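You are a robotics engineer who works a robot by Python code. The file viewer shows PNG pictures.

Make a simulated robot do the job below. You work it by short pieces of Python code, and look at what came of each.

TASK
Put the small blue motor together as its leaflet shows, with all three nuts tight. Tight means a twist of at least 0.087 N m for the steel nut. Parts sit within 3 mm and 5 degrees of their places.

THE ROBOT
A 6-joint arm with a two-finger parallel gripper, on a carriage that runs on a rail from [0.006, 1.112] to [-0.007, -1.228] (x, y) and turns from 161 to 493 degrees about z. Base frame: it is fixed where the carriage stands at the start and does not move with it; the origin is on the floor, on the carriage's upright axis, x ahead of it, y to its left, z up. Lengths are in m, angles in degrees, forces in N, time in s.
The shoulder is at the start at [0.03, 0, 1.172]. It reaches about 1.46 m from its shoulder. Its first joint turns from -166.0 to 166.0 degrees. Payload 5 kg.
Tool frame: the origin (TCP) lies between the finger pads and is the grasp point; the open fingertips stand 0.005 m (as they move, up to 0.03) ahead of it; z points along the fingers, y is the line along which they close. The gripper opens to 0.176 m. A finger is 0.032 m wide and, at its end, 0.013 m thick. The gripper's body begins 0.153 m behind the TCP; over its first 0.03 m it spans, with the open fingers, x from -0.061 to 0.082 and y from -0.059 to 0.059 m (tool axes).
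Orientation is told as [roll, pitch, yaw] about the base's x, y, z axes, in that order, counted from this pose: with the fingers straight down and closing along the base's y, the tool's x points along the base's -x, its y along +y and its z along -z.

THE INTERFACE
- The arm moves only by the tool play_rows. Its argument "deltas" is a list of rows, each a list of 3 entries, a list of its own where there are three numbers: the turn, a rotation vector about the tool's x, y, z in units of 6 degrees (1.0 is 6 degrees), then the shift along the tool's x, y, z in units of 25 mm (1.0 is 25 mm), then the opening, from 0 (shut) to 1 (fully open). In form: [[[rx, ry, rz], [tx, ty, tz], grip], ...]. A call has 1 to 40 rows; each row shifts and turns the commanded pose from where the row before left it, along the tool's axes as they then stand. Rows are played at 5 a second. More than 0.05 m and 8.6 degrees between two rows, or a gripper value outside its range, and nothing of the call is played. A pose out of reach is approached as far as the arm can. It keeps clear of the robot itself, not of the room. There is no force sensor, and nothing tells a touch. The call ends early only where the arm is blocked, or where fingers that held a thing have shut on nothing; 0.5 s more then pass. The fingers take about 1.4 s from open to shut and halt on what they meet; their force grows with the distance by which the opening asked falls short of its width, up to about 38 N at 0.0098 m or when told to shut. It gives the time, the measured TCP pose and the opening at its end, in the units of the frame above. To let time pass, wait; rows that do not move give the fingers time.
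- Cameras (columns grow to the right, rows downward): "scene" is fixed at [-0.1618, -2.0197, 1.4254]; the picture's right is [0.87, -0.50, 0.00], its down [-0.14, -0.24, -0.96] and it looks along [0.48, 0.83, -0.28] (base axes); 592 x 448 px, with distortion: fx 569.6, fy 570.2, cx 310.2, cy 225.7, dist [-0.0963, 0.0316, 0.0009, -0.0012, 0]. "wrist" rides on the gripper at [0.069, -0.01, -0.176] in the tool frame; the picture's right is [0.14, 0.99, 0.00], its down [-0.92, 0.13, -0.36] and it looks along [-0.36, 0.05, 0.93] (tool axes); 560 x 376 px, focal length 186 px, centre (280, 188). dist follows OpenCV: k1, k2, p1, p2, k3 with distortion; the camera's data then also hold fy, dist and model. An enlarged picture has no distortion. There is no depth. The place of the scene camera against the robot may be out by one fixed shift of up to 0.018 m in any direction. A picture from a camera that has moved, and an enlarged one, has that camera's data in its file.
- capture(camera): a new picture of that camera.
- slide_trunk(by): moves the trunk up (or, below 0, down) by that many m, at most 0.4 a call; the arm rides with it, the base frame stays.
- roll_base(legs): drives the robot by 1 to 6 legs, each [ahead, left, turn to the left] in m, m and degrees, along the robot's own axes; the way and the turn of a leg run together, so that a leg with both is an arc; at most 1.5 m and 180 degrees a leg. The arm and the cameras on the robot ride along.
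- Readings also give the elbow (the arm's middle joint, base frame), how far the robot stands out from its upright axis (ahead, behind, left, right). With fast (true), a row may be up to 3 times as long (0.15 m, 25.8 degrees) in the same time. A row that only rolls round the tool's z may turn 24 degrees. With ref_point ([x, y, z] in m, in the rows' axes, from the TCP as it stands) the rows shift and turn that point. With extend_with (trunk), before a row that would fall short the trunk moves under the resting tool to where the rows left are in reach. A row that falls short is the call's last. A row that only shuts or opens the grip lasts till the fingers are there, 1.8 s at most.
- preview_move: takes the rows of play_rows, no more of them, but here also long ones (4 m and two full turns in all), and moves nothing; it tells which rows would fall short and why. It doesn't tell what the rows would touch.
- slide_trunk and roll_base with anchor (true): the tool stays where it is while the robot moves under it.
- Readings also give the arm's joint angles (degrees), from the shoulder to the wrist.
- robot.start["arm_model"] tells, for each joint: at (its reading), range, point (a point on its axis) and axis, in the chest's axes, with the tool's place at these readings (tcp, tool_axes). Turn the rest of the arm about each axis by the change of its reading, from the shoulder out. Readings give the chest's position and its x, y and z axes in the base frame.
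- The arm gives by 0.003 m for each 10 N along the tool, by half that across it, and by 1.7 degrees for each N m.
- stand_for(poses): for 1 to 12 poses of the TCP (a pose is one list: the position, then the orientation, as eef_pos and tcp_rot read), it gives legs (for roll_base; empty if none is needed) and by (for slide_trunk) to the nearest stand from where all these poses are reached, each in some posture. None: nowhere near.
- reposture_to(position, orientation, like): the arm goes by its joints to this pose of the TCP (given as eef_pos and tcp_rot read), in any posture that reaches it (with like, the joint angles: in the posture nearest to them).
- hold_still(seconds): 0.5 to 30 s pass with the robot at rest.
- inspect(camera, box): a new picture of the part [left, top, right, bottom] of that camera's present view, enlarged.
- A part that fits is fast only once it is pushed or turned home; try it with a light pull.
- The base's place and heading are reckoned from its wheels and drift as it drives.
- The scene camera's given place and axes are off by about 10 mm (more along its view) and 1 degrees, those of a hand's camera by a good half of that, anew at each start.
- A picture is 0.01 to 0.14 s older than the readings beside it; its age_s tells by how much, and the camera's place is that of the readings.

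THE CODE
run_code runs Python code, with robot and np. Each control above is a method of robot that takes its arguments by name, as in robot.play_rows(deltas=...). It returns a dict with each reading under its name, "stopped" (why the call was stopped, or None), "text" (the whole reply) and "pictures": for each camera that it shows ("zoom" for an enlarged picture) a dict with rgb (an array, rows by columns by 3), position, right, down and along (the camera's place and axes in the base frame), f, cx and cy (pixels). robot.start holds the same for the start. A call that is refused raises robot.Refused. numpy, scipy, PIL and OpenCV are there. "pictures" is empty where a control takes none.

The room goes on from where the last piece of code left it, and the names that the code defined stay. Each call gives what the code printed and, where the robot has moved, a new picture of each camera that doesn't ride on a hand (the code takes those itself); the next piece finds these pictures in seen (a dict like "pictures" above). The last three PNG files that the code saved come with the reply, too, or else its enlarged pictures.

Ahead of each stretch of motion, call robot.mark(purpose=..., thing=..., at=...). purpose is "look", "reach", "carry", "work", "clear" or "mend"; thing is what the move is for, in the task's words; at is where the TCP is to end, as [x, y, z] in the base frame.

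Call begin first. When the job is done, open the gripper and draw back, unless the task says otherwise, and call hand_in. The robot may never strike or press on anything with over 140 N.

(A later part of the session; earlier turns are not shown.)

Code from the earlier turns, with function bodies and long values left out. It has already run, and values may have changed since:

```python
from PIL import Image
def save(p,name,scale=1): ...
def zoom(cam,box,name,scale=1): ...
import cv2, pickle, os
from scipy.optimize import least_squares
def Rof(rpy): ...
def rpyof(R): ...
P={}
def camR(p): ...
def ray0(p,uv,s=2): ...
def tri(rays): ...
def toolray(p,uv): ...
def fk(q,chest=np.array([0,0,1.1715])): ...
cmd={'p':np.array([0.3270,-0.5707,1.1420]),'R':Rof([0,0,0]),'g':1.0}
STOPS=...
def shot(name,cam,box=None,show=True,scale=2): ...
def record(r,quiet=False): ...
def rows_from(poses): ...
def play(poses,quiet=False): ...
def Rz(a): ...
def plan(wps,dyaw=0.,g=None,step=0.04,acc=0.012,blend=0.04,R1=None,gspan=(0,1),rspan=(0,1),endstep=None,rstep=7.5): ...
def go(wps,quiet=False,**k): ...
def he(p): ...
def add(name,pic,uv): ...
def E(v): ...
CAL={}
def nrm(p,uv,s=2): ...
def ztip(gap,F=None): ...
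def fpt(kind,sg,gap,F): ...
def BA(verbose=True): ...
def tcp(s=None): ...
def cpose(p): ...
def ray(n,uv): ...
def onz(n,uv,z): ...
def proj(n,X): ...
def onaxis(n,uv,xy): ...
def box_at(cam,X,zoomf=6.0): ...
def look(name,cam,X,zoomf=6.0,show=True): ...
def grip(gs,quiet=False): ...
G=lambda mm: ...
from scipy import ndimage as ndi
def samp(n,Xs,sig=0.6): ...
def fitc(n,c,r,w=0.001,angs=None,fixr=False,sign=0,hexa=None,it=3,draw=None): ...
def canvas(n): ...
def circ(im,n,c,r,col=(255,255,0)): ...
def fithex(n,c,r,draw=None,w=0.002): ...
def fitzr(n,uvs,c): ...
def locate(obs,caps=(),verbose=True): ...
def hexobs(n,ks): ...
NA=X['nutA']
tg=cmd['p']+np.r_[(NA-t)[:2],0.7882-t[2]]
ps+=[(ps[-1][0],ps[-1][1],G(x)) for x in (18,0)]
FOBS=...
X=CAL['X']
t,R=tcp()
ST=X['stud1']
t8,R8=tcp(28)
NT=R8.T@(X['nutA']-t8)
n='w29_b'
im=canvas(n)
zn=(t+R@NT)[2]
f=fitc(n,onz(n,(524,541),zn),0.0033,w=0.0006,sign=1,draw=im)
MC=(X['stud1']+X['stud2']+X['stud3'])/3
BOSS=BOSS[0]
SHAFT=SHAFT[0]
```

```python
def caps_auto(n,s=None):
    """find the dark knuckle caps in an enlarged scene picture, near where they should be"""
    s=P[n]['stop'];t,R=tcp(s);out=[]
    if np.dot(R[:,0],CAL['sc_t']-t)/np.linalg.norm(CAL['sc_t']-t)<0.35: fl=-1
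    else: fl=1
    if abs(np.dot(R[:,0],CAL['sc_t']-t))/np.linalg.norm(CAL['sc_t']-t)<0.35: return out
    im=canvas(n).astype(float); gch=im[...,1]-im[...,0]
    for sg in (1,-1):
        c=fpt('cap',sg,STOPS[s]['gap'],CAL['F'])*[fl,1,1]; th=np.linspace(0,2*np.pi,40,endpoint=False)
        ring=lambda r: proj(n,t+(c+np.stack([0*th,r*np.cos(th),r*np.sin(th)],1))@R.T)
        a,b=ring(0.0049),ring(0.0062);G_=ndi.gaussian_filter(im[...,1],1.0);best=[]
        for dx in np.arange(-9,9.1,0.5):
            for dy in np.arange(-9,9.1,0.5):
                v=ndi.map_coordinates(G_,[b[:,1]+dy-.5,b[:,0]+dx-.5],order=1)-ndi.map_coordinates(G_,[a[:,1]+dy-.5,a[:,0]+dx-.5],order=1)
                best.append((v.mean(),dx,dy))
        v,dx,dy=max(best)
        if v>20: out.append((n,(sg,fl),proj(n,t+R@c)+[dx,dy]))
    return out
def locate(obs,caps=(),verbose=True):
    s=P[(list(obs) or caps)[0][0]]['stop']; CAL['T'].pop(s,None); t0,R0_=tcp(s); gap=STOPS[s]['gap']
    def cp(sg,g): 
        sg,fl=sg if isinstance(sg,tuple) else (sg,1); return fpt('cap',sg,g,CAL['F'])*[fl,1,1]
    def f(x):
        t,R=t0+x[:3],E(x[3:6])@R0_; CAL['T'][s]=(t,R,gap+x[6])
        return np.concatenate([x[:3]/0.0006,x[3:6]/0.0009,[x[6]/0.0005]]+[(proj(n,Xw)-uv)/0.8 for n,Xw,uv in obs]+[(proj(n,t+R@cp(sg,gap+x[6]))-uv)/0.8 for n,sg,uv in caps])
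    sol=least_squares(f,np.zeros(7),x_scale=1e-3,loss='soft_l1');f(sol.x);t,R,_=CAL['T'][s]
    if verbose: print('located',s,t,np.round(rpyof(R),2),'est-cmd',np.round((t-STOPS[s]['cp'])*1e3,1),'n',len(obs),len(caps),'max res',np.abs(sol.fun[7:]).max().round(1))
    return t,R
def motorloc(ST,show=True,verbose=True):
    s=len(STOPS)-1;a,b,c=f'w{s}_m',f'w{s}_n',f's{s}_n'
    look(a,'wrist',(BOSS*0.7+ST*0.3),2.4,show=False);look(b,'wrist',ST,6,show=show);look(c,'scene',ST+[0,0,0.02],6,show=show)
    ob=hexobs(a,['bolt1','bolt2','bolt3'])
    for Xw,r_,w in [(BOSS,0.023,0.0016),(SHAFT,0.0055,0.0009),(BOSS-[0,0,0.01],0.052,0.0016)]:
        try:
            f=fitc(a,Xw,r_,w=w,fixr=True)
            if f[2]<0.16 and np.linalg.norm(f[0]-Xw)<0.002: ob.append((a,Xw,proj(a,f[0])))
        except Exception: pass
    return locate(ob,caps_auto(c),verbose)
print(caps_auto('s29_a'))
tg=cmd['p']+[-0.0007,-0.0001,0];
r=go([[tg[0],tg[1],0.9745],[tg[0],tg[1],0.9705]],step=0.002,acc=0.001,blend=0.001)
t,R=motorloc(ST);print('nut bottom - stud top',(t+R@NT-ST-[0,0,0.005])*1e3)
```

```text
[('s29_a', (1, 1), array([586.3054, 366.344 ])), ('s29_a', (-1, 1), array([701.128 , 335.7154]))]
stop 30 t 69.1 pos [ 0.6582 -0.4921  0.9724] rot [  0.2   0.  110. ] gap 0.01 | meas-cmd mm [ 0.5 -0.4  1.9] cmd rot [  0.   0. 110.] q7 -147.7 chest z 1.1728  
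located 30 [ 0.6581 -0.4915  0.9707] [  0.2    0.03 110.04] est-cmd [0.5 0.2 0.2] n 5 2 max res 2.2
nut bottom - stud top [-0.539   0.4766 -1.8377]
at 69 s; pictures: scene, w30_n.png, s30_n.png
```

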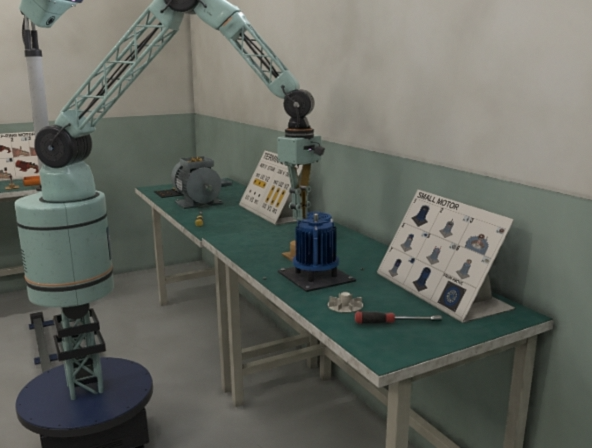

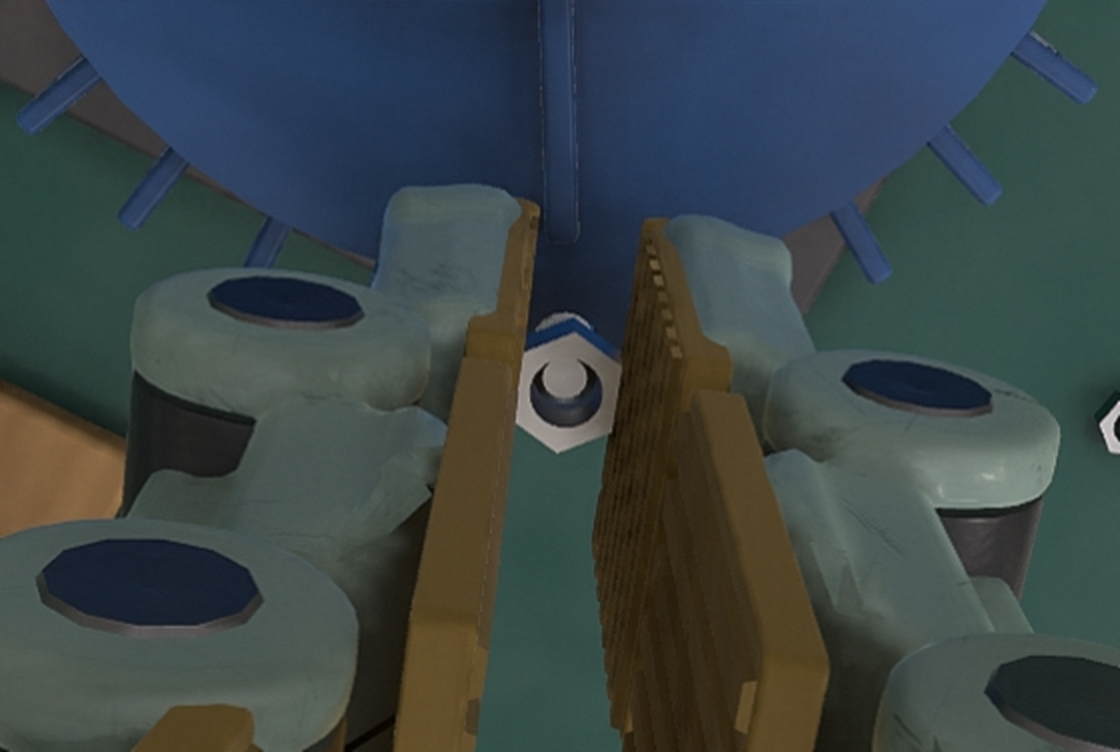

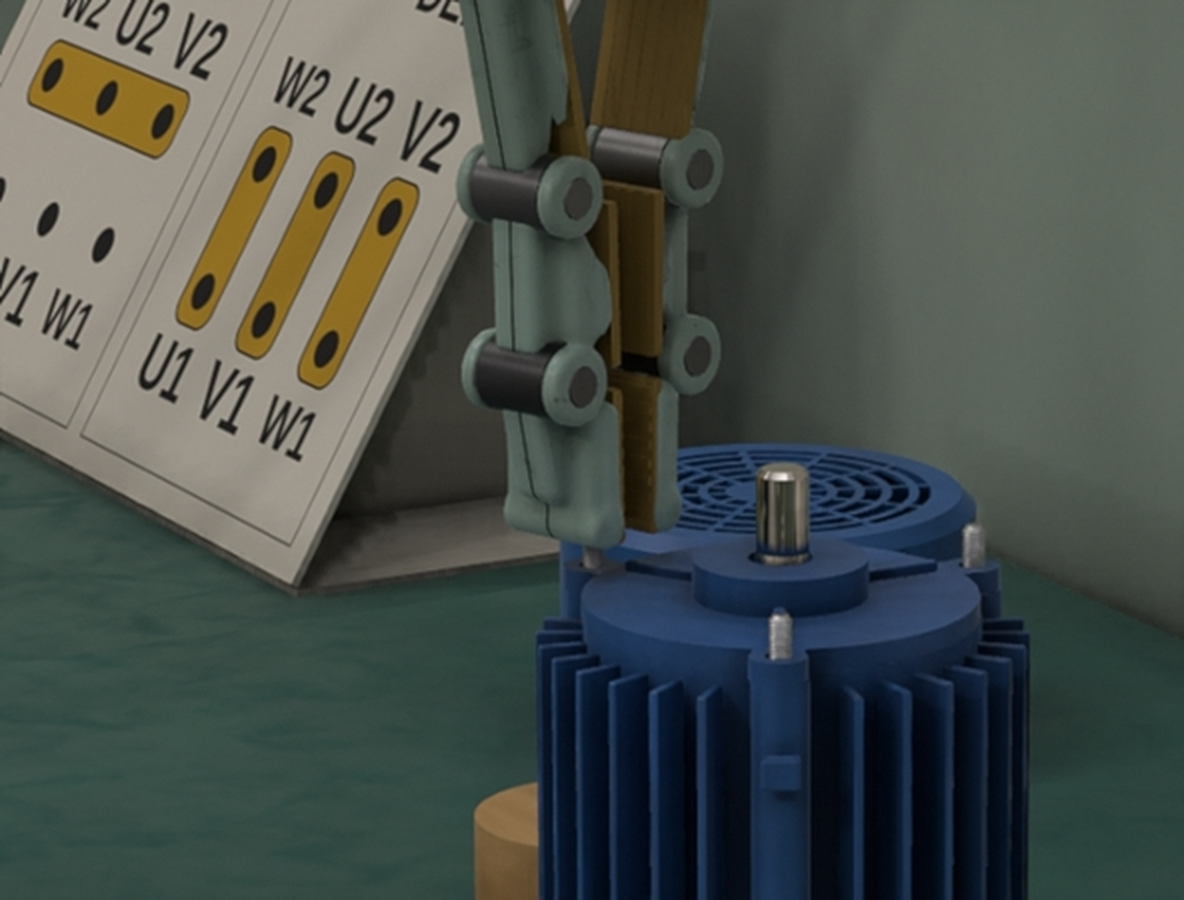

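```python
robot.mark(purpose='work',thing='nut',at=[ST[0],ST[1],0.969])
r=go([cmd['p']+[0.0002,-0.0002,-0.002]],step=0.001,acc=0.001)
t,R=motorloc(ST);print('nut bottom - stud top',(t+R@NT-ST-[0,0,0.005])*1e3)
```

```text
stop 31 t 70.0 pos [ 0.6575 -0.4925  0.969 ] rot [  0.2   0.  110. ] gap 0.01 | meas-cmd mm [-0.4 -0.6  0.5] cmd rot [  0.   0. 110.] q7 -147.8 chest z 1.1728  
located 31 [ 0.6581 -0.4917  0.9682] [  0.16   0.01 110.02] est-cmd [ 0.2  0.2 -0.3] n 5 2 max res 4.4
nut bottom - stud top [-0.5552  0.267  -4.3774]
at 70 s; pictures: scene, w31_n.png, s31_n.png
```

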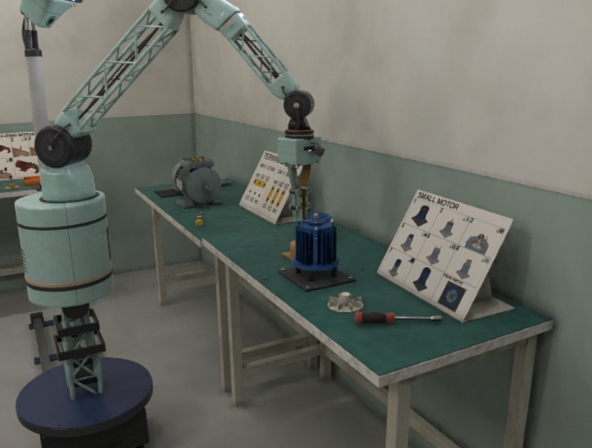

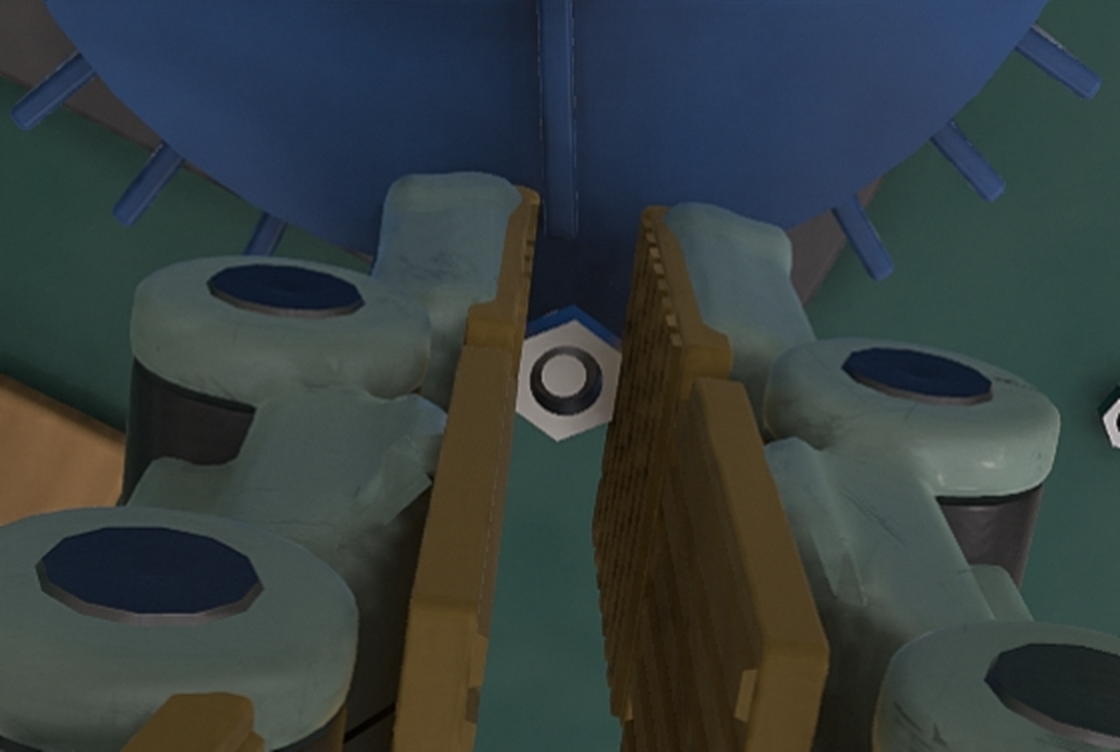

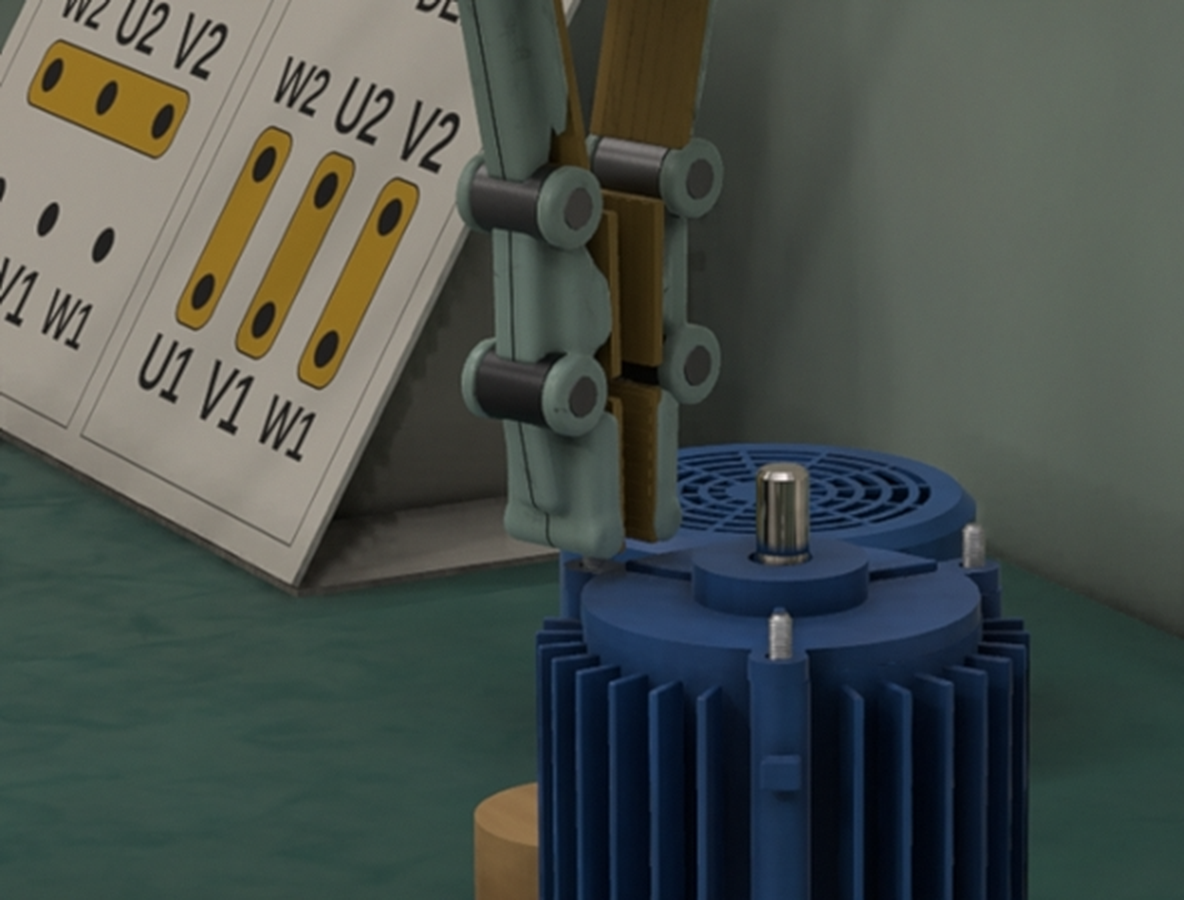

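```python
r=go([cmd['p']+[0.0003,-0.0001,-0.004]],step=0.0015,acc=0.001)
t,R=motorloc(ST);print('nut bottom - stud top',(t+R@NT-ST-[0,0,0.005])*1e3)
```

```text
stop 32 t 71.1 pos [ 0.6583 -0.4928  0.9657] rot [  0.2   0.1 110. ] gap 0.01 | meas-cmd mm [ 0.1 -0.8  1.2] cmd rot [  0.   0. 110.] q7 -147.6 chest z 1.1729  
located 32 [ 0.6583 -0.4917  0.9652] [  0.23   0.06 110.01] est-cmd [0.1 0.3 0.7] n 1 2 max res 0.7
nut bottom - stud top [-0.3981  0.2296 -7.3712]
at 71 s; pictures: scene, w32_n.png, s32_n.png
```

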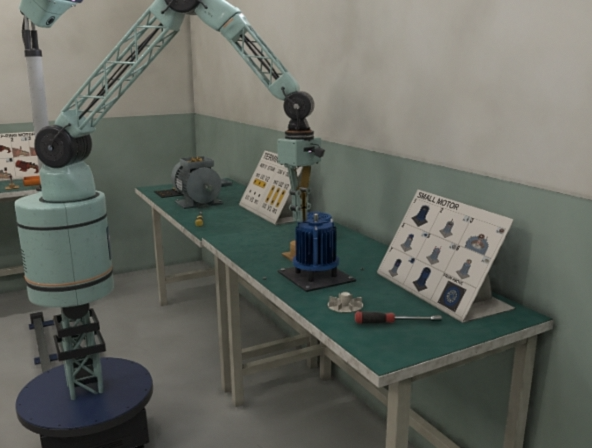

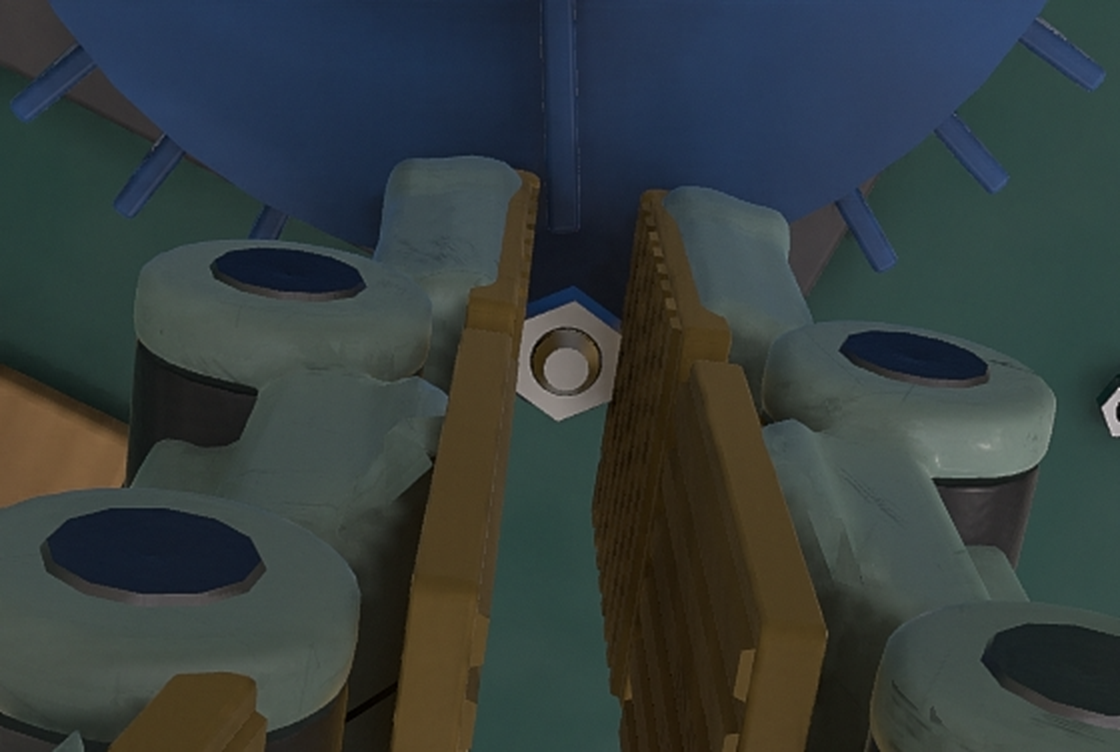

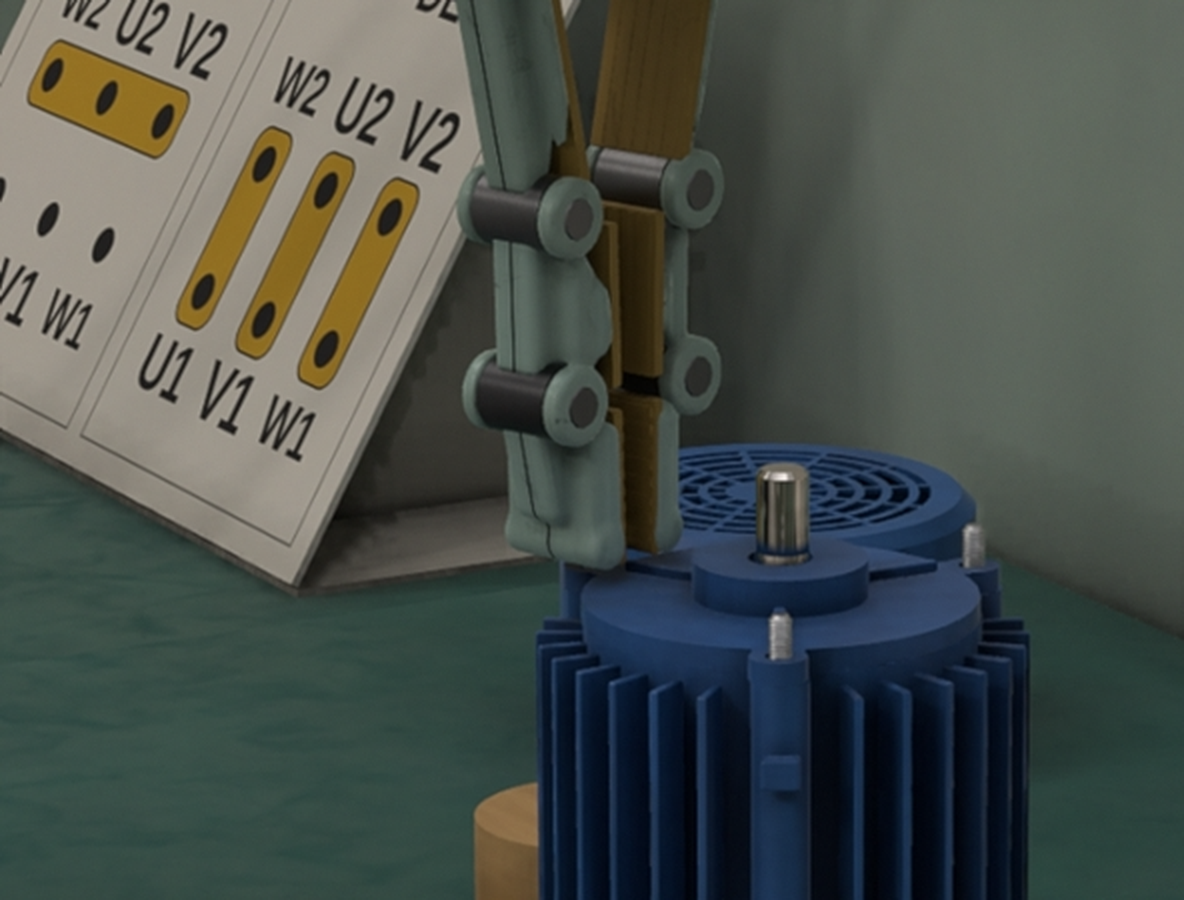

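```python
r=go([cmd['p']+[0,0,-0.0015]],step=0.0015,acc=0.001)
t,R=motorloc(ST);print('nut bottom - stud top',(t+R@NT-ST-[0,0,0.005])*1e3)
save(P['w33_m'],'a.png',2)
```

```text
stop 33 t 71.8 pos [ 0.6583 -0.4928  0.9657] rot [  0.2   0.2 110. ] gap 0.01 | meas-cmd mm [ 0.1 -0.8  2.7] cmd rot [  0.   0. 110.] q7 -147.6 chest z 1.1729  
located 33 [ 0.6584 -0.4917  0.9651] [  0.21   0.15 110.01] est-cmd [0.2 0.3 2.1] n 4 2 max res 1.2
nut bottom - stud top [-0.307   0.2396 -7.4735]
at 72 s; pictures: scene, w33_n.png, s33_n.png, a.png
```

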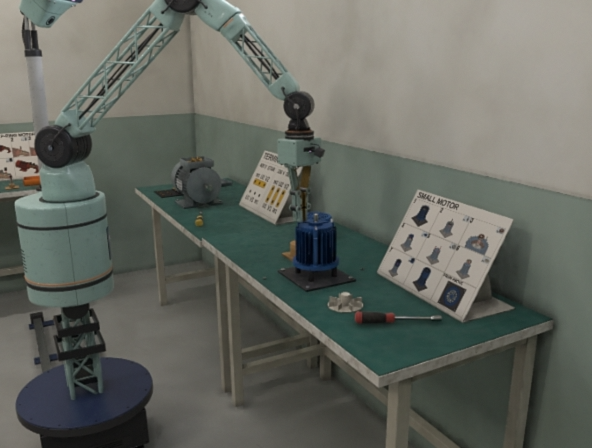

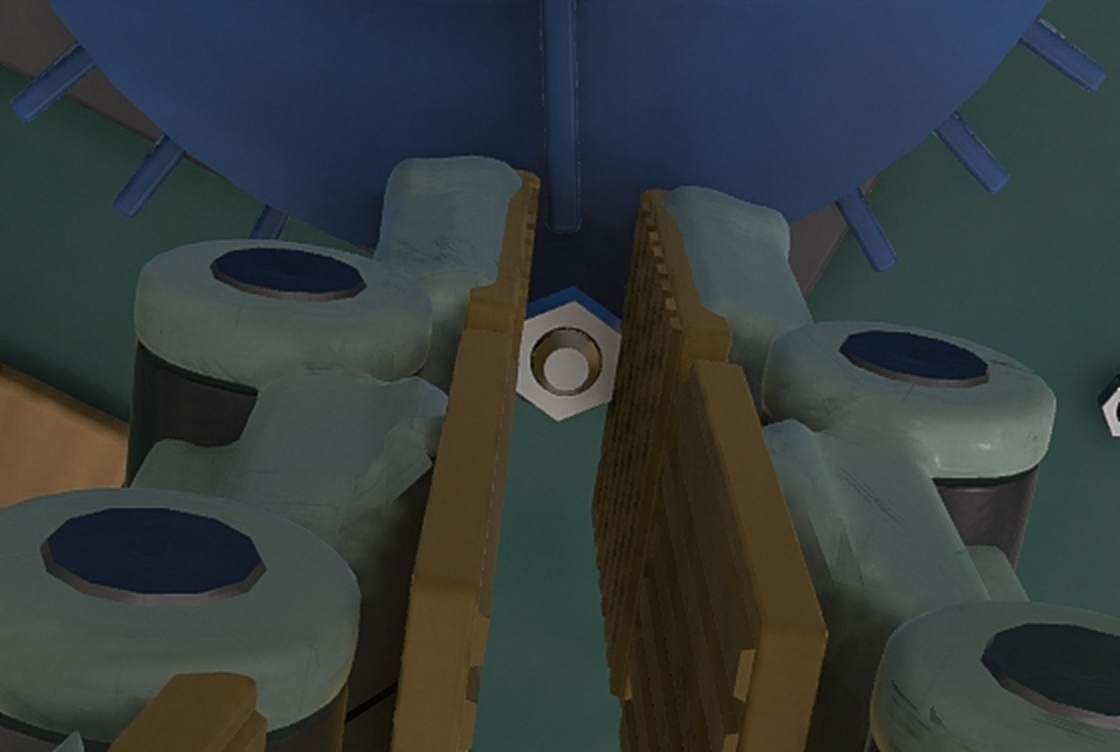

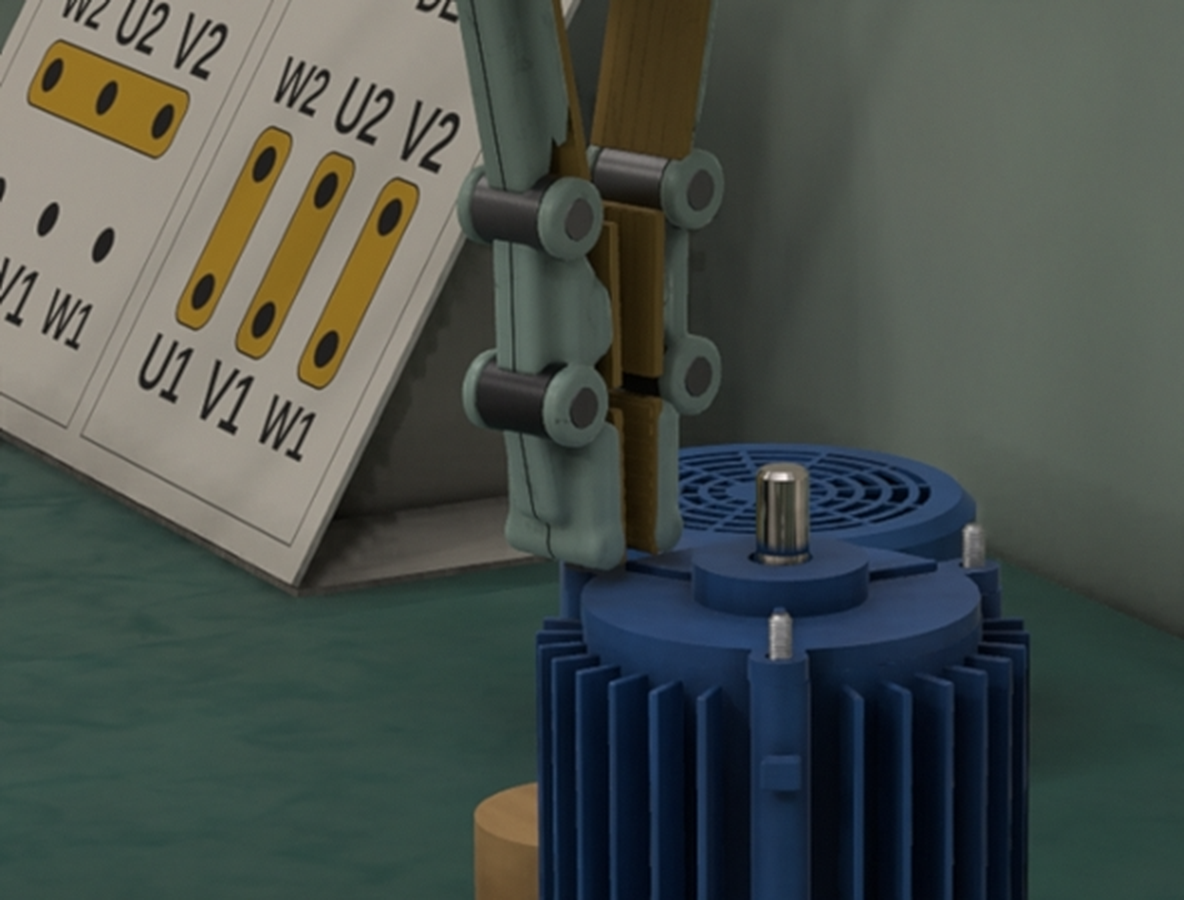

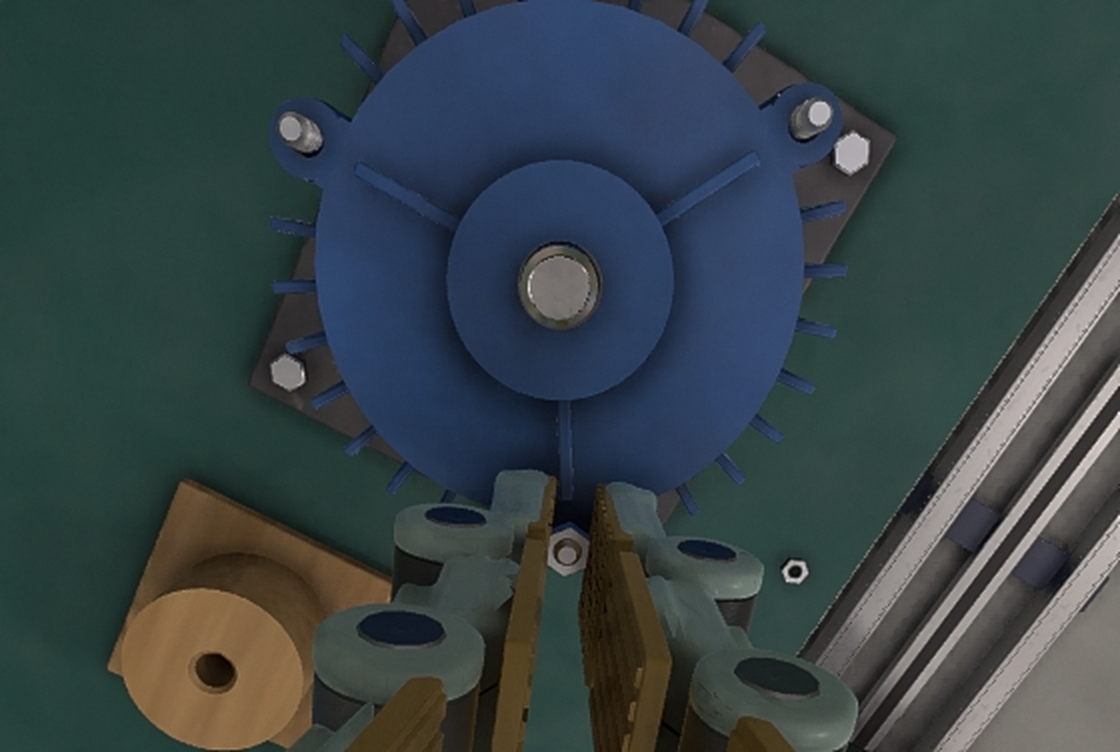

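```python
def rollposes(deg,g,p=None,R=None,mx=23.5):
    """turn about the tool's z (positive = clockwise from above), eased at both ends"""
    p=cmd['p'].copy() if p is None else p;R=cmd['R'].copy() if R is None else R
    n=1
    while True:
        w=np.ones(n)
        if n>=3: w[0]=w[-1]=0.5
        if abs(deg)/w.sum()<=mx: break
        n+=1
    return [(p,R@Rz(a),g) for a in np.cumsum(w)/w.sum()*deg]
robot.mark(purpose='work',thing='nut',at=[ST[0],ST[1],0.964])
r=play(rollposes(180,0))
t,R=motorloc(ST);print('nut bottom - stud top',(t+R@NT-ST-[0,0,0.005])*1e3)
```

```text
stop 34 t 74.4 pos [ 0.6574 -0.4909  0.9651] rot [ -0.2   0.  -70.1] gap 0.01 | meas-cmd mm [-0.8  1.1  2.1] cmd rot [  0.   0. -70.] q7 32.2 chest z 1.1728  
located 34 [ 0.6585 -0.4914  0.9644] [ -0.21  -0.03 -70.03] est-cmd [0.3 0.6 1.4] n 1 2 max res 0.5
nut bottom - stud top [ 0.4476 -0.2835 -8.13  ]
at 74 s; pictures: scene, w34_n.png, s34_n.png
```

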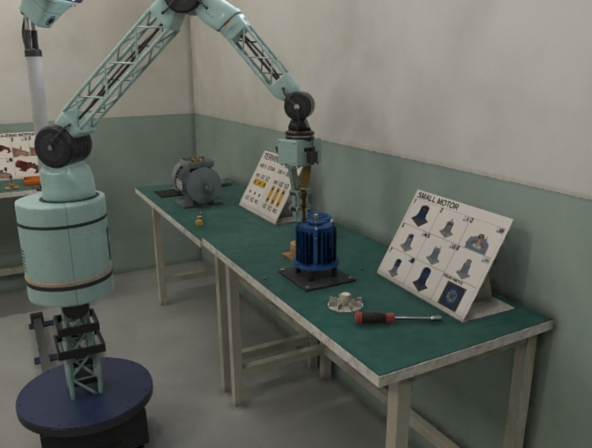

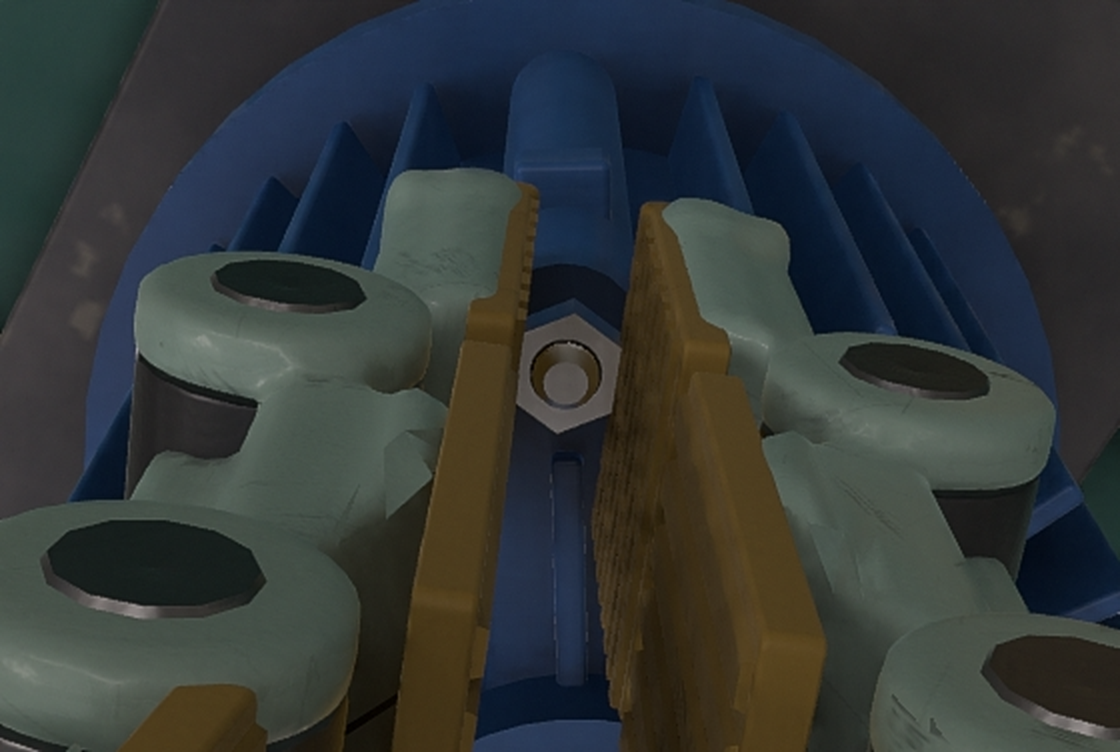

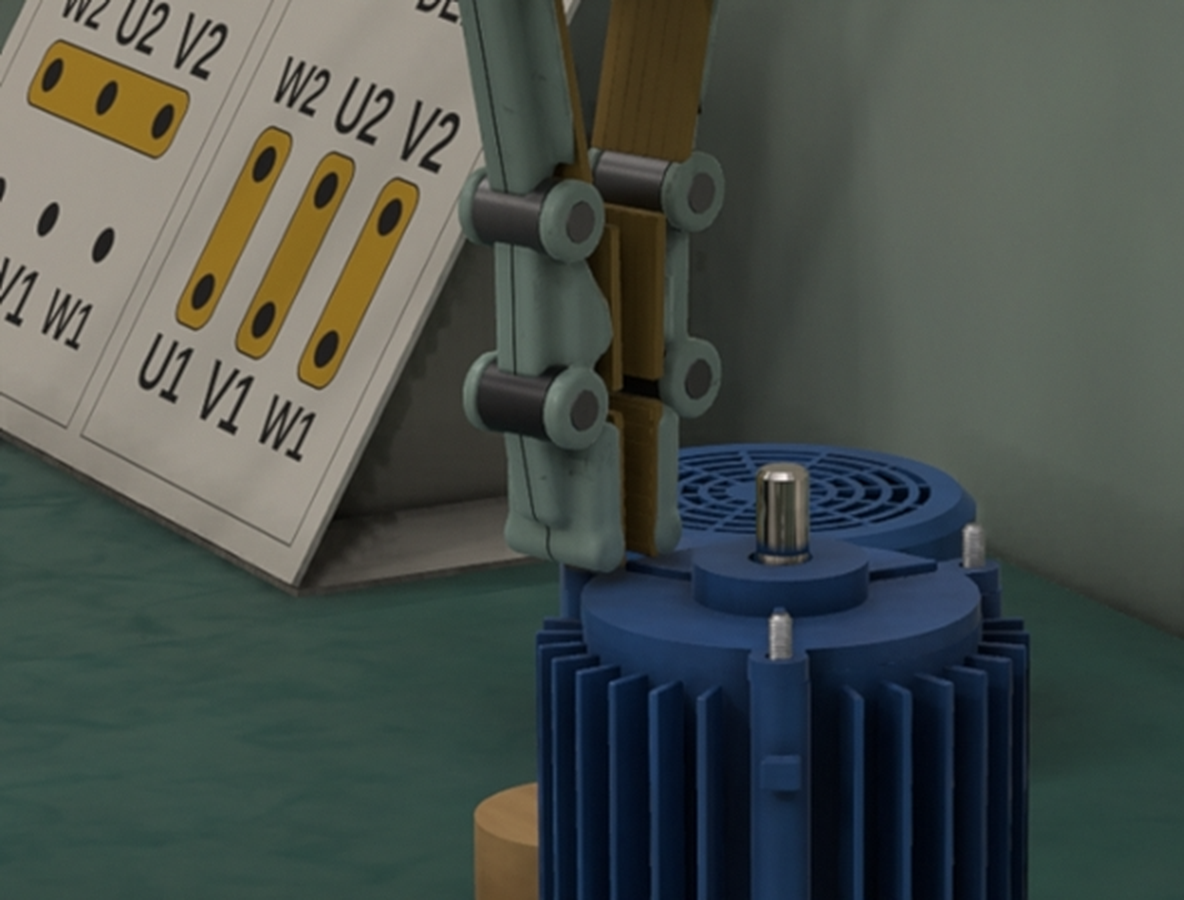

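```python
print('rib end top',tri([ray('w33_n',(565,231)),ray('w34_n',(567,459))]))
r=play(rollposes(120,0))
t,R=motorloc(ST);print('nut bottom - stud top',(t+R@NT-ST-[0,0,0.005])*1e3)
def crop(n,c,h=110,k=4):
    im=canvas(n);u=proj(n,c).astype(int);return cv2.resize(im[u[1]-h:u[1]+h,u[0]-h:u[0]+h],None,fx=k,fy=k,interpolation=cv2.INTER_CUBIC)
Image.fromarray(np.clip(crop('s27_b',X['stud3']-[0.02,0,0.008]).astype(float)*2,0,255).astype(np.uint8)).save('a.png')
```

```text
rib end top (array([ 0.6634, -0.5008,  0.9351]), [0.17, 0.17])
stop 35 t 76.4 pos [ 0.6575 -0.4911  0.9648] rot [ -0.1   0.  169.7] gap 0.01 | meas-cmd mm [-0.7  0.9  1.8] cmd rot [  0.   0. 170.] q7 152.3 chest z 1.1728  
located 35 [ 0.6588 -0.4913  0.9653] [ -0.06  -0.   169.7 ] est-cmd [0.7 0.8 2.3] n 4 0 max res 3.3
nut bottom - stud top [ 0.0339  0.2944 -7.3056]
at 76 s; pictures: scene, w35_n.png, s35_n.png, a.png
```

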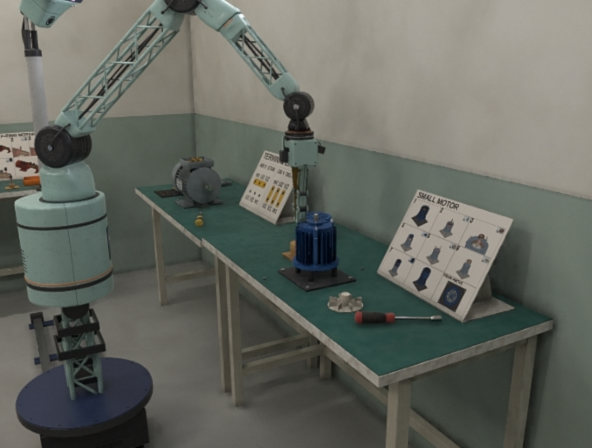

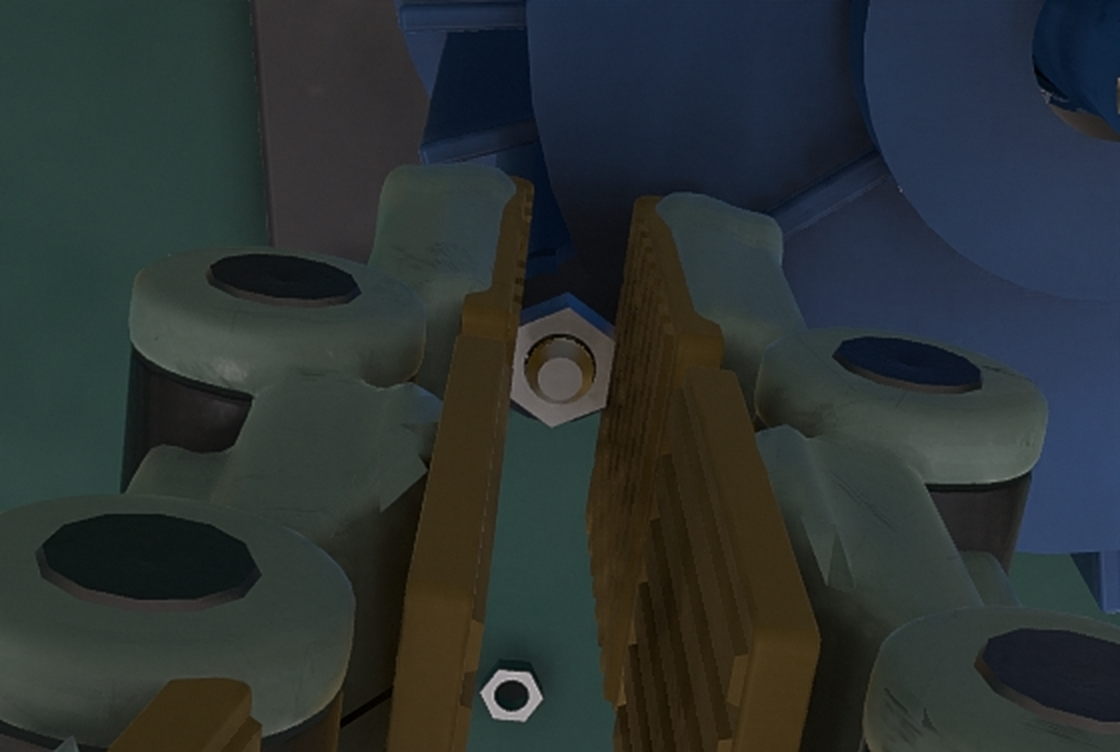

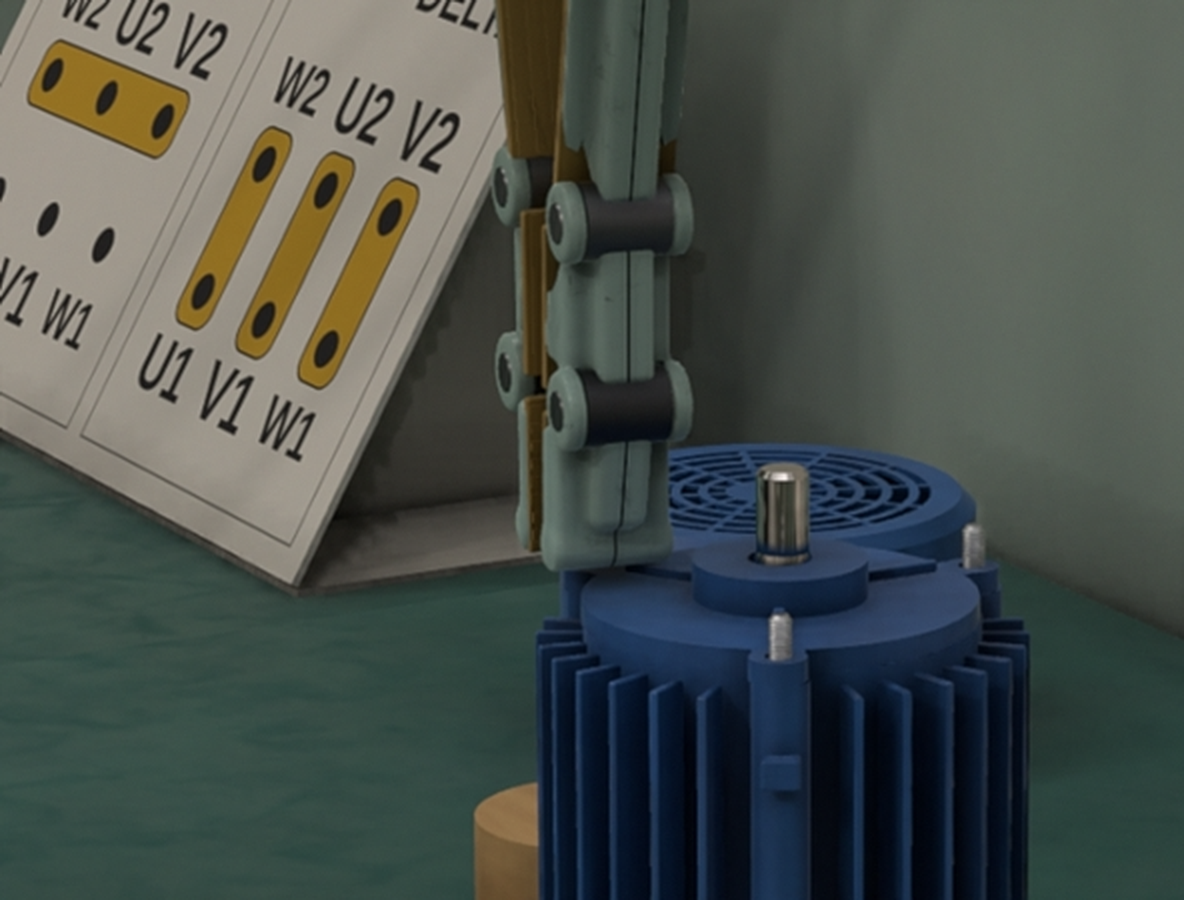

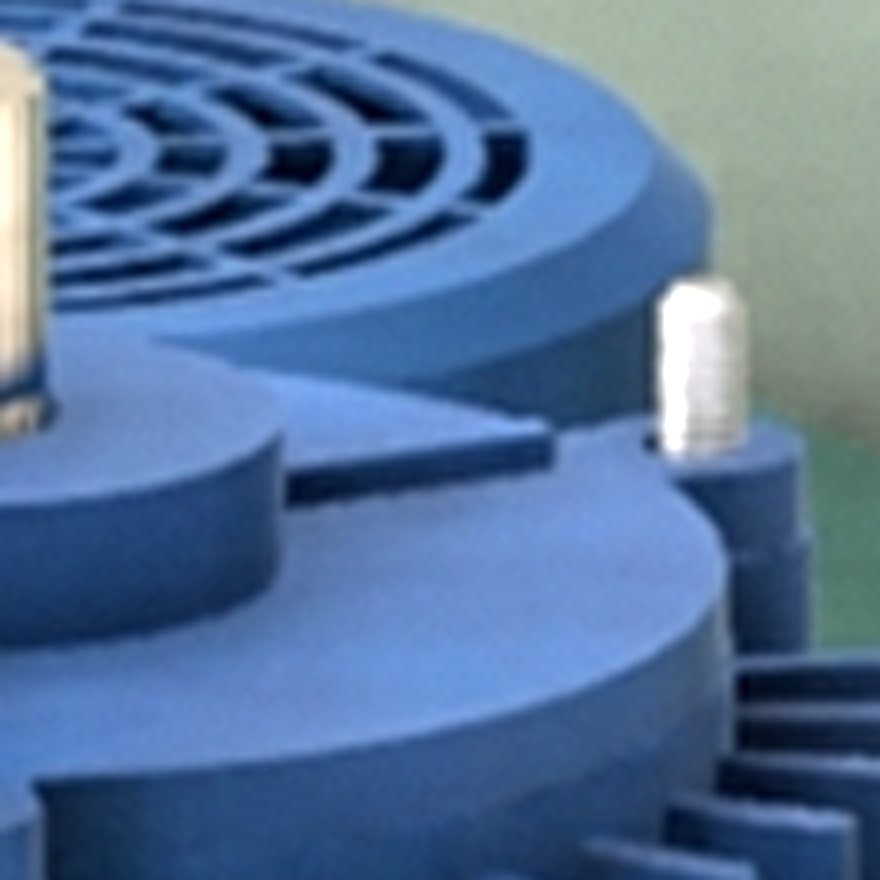

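```python
def nutstate(n,ST,zg,draw=None):
    """height of the nut's top (by parallax against the stud's tip) and its turn against the fingers"""
    t,R=tcp(P[n]['stop']);yaw=rpyof(R)[2]
    fs=min([fitc(n,ST+[dx,dy,0],0.002,w=0.00045,fixr=True,sign=-1) for dx in(-.0004,0,.0004) for dy in(-.0004,0,.0004)],key=lambda f:f[2]);c=fs[0]
    angs=np.r_[np.arange(-48,49,3),180+np.arange(-48,49,3)]+yaw
    fh=min([fitc(n,[c[0],c[1],zg],0.00503,w=0.0007,fixr=True,sign=-1,hexa=yaw+90+a+1e-3,angs=angs) for a in (0,20,40)],key=lambda f:f[2])
    if draw is not None: fitc(n,fh[0],0.00503,w=0.0004,fixr=True,sign=-1,hexa=fh[3],angs=angs,draw=draw);circ(draw,n,c,0.002)
    o,d=ray(n,proj(n,fh[0]));s=np.dot(c[:2]-o[:2],d[:2])/np.dot(d[:2],d[:2])
    return dict(top=round(float((o+s*d)[2]),4),flat=round(float(fh[3]%60),1),vs_fingers=round(float((fh[3]-yaw-90+30)%60-30),1),q=(fs[2],fh[2]))
for s,z in [(31,0.9439),(33,0.9408),(34,0.9403),(35,0.940)]: print(s,nutstate(f'w{s}_n',ST,z))
def hold(g=None,p=None,R=None): return [(cmd['p'].copy() if p is None else np.array(p,float),cmd['R'].copy() if R is None else R,cmd['g'] if g is None else g)]
def windback(deg,p=None):
    ps=[] if p is None else hold(p=p)
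    p=cmd['p'].copy() if p is None else np.array(p,float)
    return ps+hold(G(16),p)+rollposes(-deg,G(16),p)
robot.mark(purpose='work',thing='nut',at=[ST[0],ST[1],0.964])
r=play(windback(300,[0.6580,-0.4921,0.9644]))
t,R=motorloc(ST);print(nutstate(f'w{len(STOPS)-1}_n',ST,0.940),'tcp-stud',(t-ST)*1e3,'tips',t[2]-ztip(r['finger_gap']))
```

```text
31 {'top': 0.9449, 'flat': 20.0, 'vs_fingers': -0.0, 'q': (0.019, 0.035)}
33 {'top': 0.9412, 'flat': 20.5, 'vs_fingers': 0.5, 'q': (0.018, 0.027)}
34 {'top': 0.9407, 'flat': 19.8, 'vs_fingers': -0.2, 'q': (0.018, 0.029)}
35 {'top': 0.9403, 'flat': 19.9, 'vs_fingers': 0.2, 'q': (0.024, 0.061)}
stop 36 t 80.9 pos [ 0.6572 -0.491   0.9655] rot [  0.2  -0.2 110.5] gap 0.0161 | meas-cmd mm [-0.8  1.1  1.1] cmd rot [  0.   0. 110.] q7 -148.4 chest z 1.1728  
located 36 [ 0.6581 -0.4916  0.9646] [  0.23  -0.24 110.48] est-cmd [0.1 0.5 0.2] n 4 2 max res 3.5
{'top': 0.9404, 'flat': 20.0, 'vs_fingers': -0.5, 'q': (0.019, 0.025)} tcp-stud [-0.2014 -0.0327 21.2376] tips 0.9362314785045653
at 81 s; pictures: scene, w36_n.png, s36_n.png
```

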